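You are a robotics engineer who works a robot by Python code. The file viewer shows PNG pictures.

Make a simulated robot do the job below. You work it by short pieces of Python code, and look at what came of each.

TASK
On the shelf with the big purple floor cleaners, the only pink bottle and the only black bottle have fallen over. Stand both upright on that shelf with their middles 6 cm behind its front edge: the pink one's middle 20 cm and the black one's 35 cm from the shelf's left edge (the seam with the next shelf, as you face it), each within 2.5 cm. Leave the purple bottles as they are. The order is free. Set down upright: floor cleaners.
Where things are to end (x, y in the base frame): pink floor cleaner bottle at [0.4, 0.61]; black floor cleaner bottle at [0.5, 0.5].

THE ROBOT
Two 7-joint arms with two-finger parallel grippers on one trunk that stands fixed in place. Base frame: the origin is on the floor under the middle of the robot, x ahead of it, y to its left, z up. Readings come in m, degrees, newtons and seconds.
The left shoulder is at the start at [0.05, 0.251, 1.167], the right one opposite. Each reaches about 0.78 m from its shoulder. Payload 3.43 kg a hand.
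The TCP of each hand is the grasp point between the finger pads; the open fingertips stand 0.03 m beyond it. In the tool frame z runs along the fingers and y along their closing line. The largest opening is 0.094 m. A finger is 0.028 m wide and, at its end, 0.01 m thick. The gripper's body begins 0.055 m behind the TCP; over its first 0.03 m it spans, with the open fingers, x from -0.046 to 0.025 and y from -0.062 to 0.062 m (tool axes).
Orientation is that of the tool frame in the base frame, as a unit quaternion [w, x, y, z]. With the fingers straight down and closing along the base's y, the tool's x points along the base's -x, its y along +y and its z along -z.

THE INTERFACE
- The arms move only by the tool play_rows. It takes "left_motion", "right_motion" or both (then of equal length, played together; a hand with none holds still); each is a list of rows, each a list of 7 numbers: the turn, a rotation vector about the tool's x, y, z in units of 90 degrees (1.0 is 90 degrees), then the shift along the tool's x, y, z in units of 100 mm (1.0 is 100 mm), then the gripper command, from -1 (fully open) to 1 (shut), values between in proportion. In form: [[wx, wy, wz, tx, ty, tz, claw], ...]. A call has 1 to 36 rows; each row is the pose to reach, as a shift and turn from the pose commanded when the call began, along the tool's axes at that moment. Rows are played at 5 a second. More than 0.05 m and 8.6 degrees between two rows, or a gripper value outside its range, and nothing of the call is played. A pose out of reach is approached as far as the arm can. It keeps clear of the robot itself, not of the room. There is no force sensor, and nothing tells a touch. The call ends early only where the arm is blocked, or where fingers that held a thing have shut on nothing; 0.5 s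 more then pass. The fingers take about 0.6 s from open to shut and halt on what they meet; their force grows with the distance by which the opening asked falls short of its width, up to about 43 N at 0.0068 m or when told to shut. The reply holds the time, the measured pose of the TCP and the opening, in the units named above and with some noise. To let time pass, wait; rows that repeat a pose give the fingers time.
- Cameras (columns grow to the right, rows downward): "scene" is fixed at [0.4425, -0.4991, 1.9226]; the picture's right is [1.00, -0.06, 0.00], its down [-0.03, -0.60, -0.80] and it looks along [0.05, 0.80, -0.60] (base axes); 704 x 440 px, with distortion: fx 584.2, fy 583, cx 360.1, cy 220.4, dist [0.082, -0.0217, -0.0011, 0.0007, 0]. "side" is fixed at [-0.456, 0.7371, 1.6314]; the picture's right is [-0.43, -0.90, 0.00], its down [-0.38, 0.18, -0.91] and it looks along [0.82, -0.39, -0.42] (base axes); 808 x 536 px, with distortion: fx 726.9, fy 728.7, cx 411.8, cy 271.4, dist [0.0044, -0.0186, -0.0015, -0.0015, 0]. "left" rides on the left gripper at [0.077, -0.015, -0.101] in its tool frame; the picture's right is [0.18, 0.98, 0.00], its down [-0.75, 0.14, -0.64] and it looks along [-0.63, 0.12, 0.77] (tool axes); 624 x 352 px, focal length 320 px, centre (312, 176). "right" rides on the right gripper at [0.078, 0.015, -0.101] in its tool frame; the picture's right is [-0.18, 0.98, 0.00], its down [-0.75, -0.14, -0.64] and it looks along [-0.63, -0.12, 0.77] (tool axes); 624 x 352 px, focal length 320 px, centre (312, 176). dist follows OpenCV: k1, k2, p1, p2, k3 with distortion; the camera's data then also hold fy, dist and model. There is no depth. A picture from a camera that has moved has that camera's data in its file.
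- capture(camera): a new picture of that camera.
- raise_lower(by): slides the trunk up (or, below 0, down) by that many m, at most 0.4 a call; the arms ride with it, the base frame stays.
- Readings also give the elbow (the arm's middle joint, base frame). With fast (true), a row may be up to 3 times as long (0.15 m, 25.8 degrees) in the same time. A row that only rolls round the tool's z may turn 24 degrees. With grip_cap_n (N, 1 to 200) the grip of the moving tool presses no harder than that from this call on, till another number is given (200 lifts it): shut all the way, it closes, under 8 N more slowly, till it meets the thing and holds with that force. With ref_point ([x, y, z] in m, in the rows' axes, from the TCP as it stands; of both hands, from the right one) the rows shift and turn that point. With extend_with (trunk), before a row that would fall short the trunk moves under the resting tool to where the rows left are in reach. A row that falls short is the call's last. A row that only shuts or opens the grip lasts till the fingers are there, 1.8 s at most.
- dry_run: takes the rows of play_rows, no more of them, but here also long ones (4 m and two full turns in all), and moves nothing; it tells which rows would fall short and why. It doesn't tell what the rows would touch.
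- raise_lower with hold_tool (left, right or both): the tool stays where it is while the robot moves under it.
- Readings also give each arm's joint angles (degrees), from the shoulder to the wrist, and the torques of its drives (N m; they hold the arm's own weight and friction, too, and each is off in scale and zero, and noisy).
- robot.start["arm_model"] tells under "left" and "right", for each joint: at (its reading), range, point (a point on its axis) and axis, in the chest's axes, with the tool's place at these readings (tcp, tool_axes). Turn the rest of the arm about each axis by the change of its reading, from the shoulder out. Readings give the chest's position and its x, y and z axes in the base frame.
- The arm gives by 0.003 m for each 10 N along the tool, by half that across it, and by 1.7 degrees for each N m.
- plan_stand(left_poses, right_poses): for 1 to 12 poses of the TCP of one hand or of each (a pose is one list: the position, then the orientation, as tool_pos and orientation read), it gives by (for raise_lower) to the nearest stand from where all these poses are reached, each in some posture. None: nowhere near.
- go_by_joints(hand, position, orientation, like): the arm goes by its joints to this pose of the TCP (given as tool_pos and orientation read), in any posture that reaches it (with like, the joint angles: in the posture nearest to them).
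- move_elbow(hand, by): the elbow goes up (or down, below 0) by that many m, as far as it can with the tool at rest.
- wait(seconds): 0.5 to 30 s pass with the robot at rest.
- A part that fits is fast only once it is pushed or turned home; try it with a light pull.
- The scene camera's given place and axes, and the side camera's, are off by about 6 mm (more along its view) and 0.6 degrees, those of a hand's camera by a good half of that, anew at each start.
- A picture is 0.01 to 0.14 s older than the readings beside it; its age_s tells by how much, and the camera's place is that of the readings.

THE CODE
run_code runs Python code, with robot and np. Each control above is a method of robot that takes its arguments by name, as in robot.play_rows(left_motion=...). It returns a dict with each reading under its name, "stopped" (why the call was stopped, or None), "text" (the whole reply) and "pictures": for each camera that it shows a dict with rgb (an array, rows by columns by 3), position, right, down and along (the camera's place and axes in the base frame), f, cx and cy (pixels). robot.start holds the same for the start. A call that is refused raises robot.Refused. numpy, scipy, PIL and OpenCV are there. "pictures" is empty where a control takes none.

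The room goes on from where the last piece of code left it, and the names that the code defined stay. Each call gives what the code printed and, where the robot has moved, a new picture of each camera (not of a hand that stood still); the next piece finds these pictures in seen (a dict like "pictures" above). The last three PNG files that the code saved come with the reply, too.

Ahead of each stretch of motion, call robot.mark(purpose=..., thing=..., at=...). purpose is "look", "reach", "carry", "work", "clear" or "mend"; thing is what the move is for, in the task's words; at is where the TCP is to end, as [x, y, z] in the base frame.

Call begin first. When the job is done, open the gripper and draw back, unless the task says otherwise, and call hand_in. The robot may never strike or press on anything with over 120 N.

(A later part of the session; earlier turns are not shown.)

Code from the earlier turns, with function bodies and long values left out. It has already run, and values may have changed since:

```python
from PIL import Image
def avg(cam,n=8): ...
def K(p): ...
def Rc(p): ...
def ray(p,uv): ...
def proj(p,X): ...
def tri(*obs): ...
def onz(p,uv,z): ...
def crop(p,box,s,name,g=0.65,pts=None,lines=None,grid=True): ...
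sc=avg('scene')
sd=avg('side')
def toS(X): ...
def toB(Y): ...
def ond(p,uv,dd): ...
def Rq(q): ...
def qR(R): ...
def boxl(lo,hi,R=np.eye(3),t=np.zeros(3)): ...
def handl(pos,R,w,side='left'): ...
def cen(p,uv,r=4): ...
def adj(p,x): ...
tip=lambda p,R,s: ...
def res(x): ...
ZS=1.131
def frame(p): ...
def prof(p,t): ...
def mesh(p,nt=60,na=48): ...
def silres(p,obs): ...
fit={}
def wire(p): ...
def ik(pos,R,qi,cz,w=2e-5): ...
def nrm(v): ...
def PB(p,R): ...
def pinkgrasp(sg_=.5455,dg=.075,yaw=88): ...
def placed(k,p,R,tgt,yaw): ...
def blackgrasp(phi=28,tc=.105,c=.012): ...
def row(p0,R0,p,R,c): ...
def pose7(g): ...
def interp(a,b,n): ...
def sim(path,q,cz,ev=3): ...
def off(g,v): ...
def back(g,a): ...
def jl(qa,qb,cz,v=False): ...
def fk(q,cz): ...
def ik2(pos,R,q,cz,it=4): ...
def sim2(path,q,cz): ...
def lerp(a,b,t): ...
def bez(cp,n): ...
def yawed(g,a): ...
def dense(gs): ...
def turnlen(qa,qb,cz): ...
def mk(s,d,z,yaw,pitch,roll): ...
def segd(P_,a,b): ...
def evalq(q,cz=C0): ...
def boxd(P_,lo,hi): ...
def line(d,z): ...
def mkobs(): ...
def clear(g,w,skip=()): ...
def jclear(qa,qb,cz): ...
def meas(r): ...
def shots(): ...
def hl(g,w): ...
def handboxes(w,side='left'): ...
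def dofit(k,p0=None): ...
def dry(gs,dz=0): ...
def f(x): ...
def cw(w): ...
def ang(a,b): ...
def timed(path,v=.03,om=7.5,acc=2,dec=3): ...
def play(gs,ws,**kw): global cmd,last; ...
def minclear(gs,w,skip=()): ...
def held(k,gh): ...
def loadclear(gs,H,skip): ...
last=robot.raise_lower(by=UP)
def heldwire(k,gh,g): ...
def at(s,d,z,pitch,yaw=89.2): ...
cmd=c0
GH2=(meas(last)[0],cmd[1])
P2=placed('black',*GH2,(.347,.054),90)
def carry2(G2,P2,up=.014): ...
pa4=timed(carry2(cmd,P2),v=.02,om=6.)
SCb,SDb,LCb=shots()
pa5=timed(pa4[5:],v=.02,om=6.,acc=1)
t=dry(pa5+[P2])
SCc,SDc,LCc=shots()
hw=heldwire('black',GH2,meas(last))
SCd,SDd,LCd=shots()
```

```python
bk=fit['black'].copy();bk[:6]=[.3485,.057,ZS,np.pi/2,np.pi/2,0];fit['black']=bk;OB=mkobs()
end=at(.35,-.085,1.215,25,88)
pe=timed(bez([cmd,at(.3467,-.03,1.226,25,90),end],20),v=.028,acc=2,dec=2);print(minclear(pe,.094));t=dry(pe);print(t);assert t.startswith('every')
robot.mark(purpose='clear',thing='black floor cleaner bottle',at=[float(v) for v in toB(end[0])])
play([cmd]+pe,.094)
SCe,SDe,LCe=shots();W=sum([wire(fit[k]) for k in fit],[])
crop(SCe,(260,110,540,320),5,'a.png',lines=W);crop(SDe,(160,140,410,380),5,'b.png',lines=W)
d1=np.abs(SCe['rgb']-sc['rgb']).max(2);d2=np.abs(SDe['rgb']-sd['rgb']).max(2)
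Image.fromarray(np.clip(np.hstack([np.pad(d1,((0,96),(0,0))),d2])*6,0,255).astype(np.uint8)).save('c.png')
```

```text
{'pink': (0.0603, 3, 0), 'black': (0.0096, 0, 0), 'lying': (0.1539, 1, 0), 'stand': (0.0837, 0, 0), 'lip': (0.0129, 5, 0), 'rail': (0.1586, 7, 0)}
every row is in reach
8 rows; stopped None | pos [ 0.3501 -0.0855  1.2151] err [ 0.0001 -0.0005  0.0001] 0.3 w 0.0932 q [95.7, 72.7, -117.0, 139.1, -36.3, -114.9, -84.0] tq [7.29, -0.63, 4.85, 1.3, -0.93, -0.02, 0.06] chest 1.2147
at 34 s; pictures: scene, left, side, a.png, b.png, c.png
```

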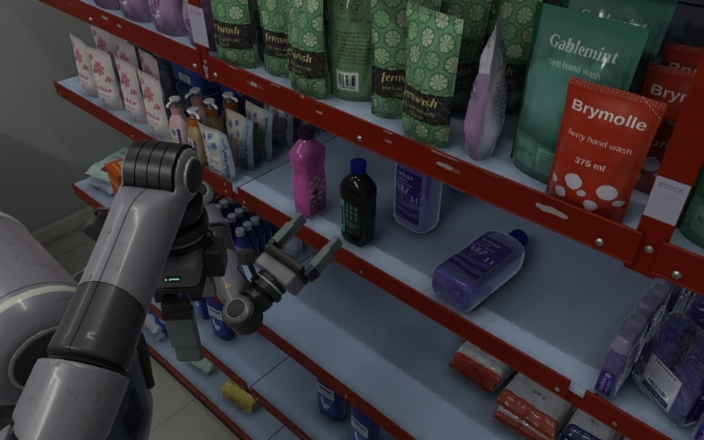

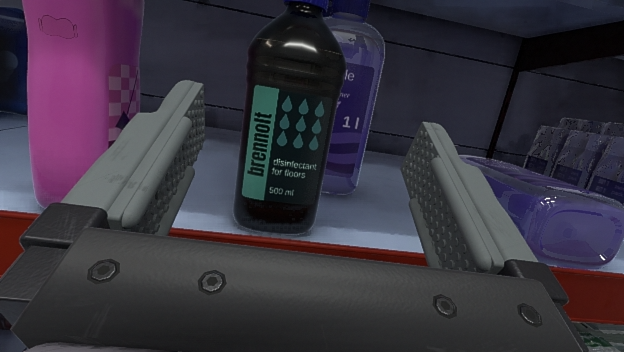

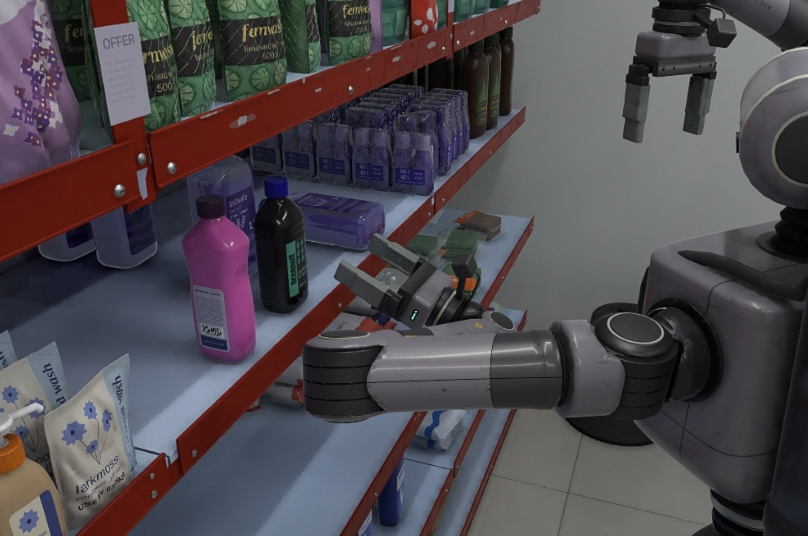

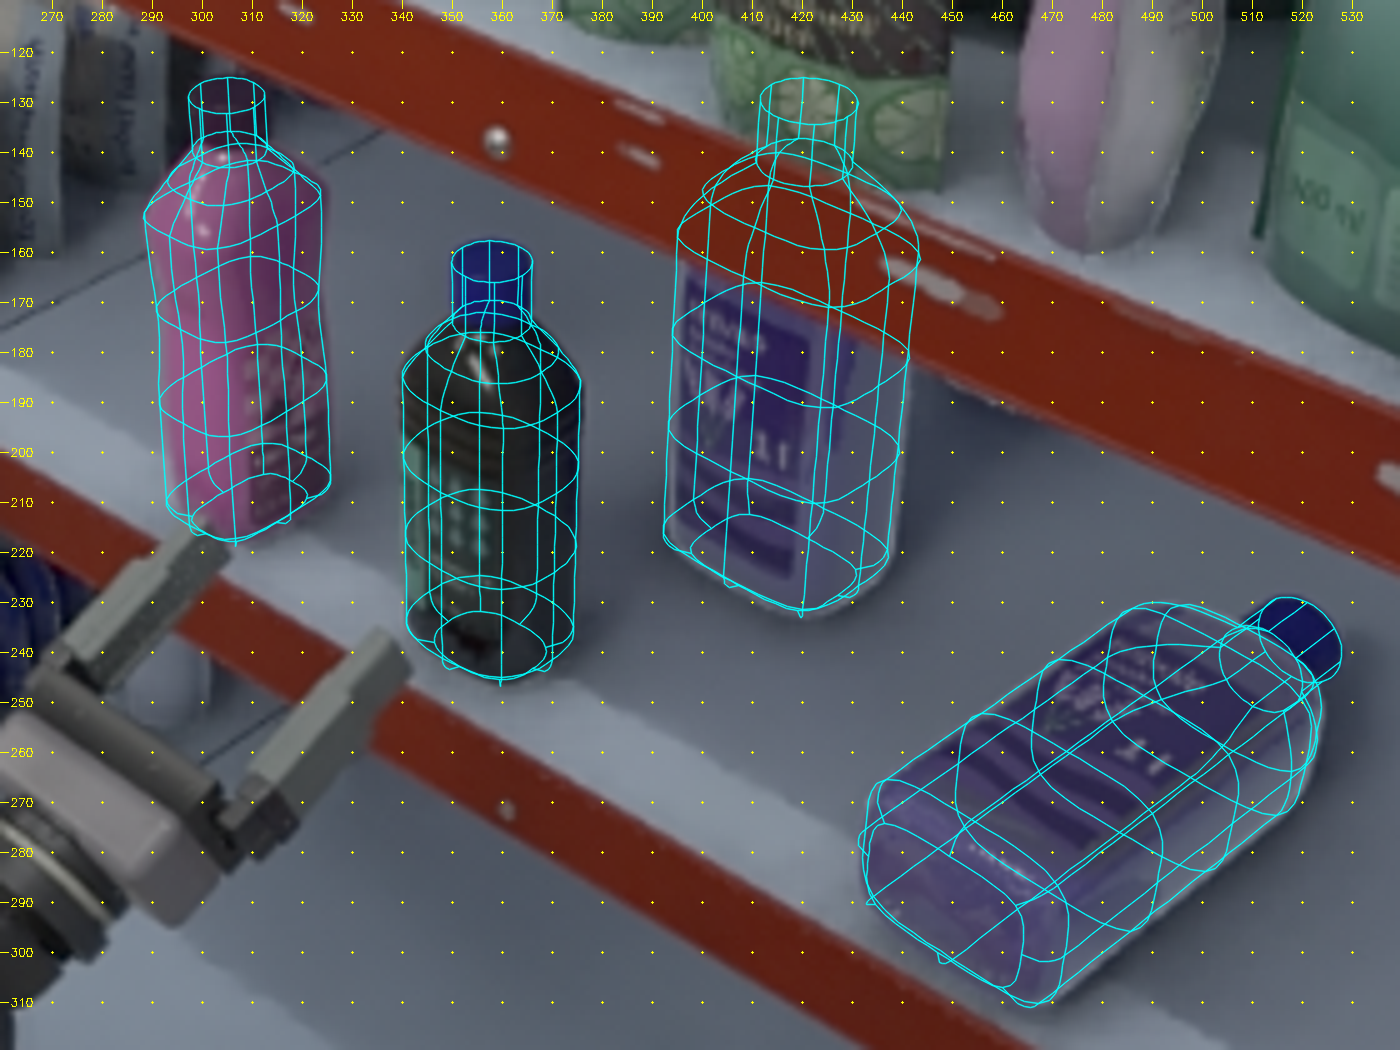

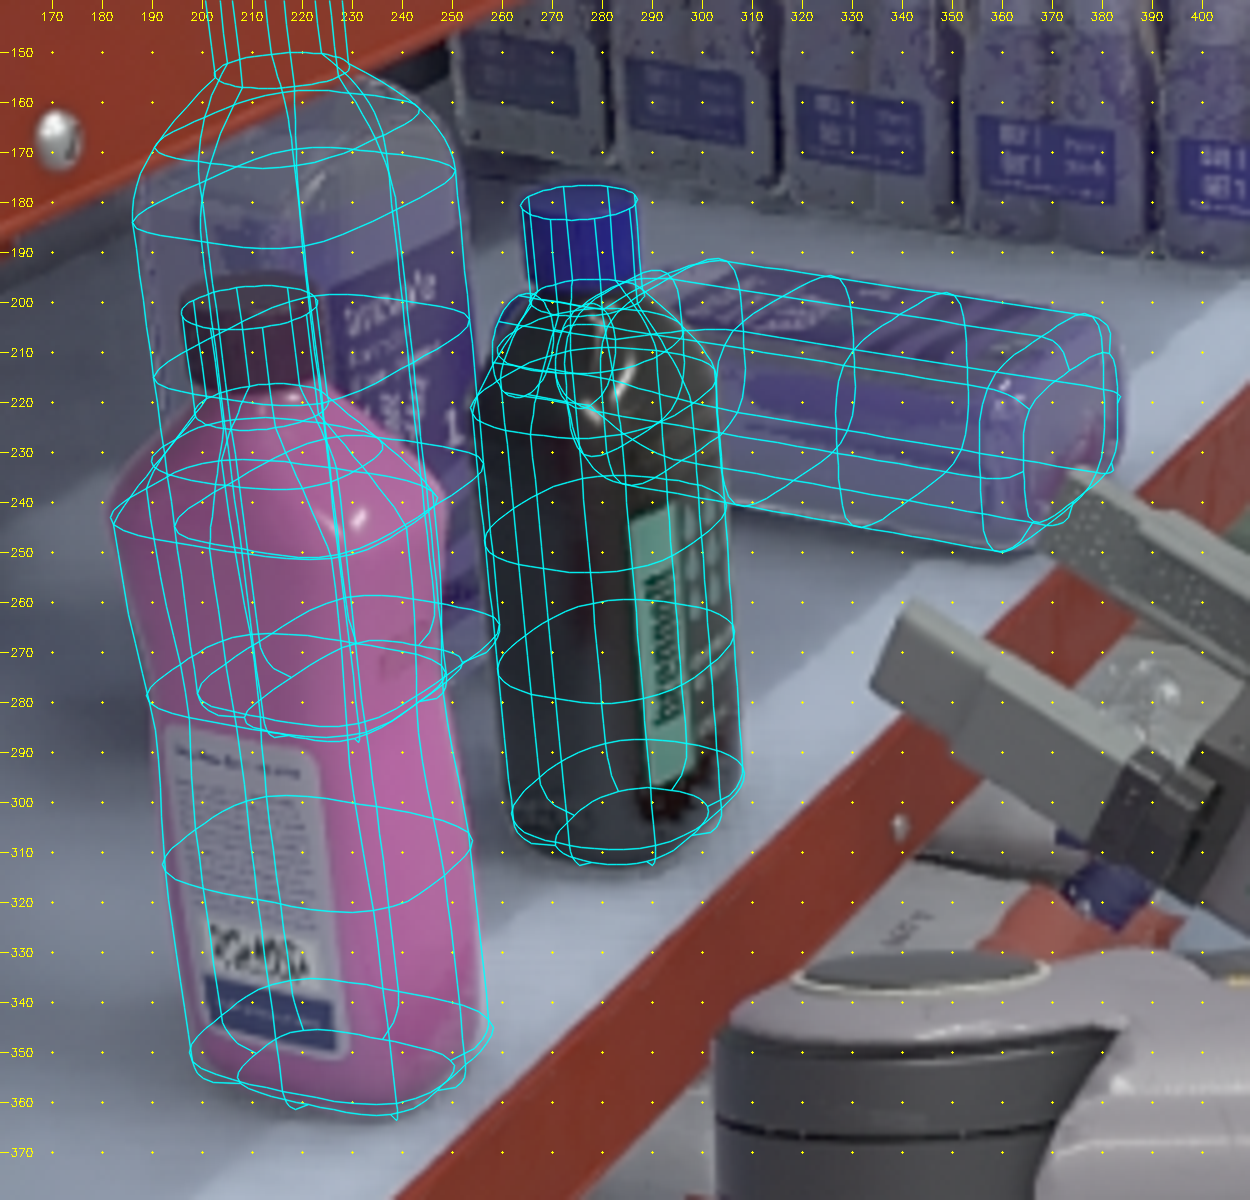

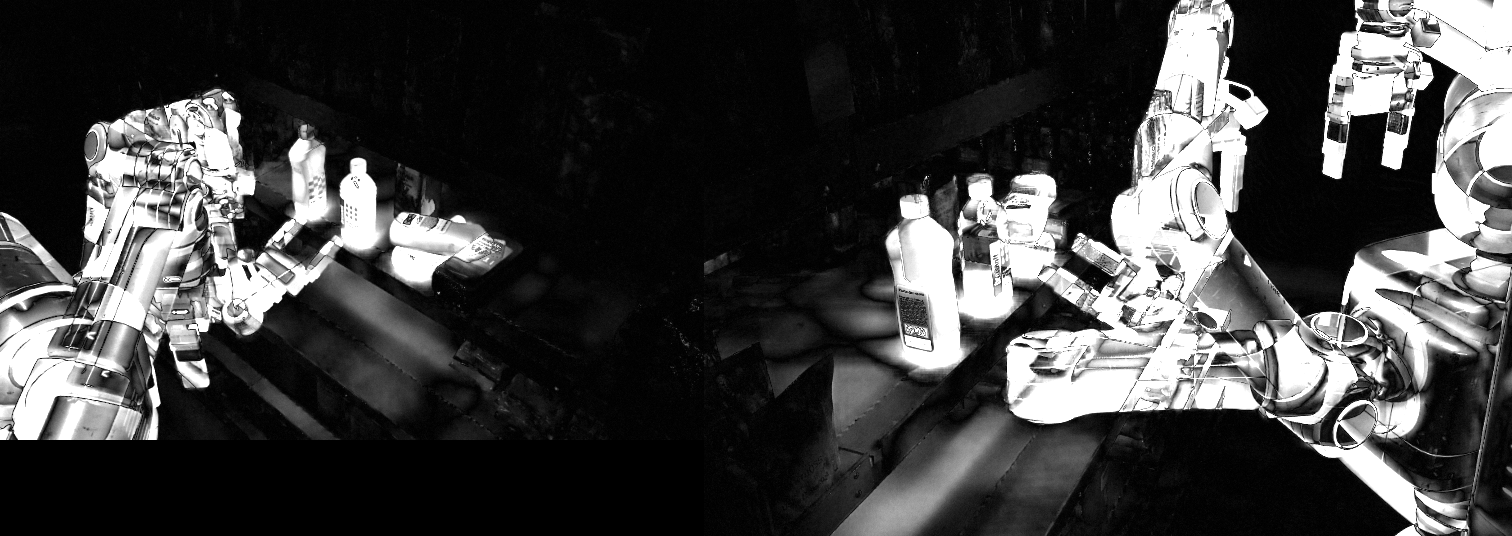

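Request:
hand_in()

```text
Handed in.
```

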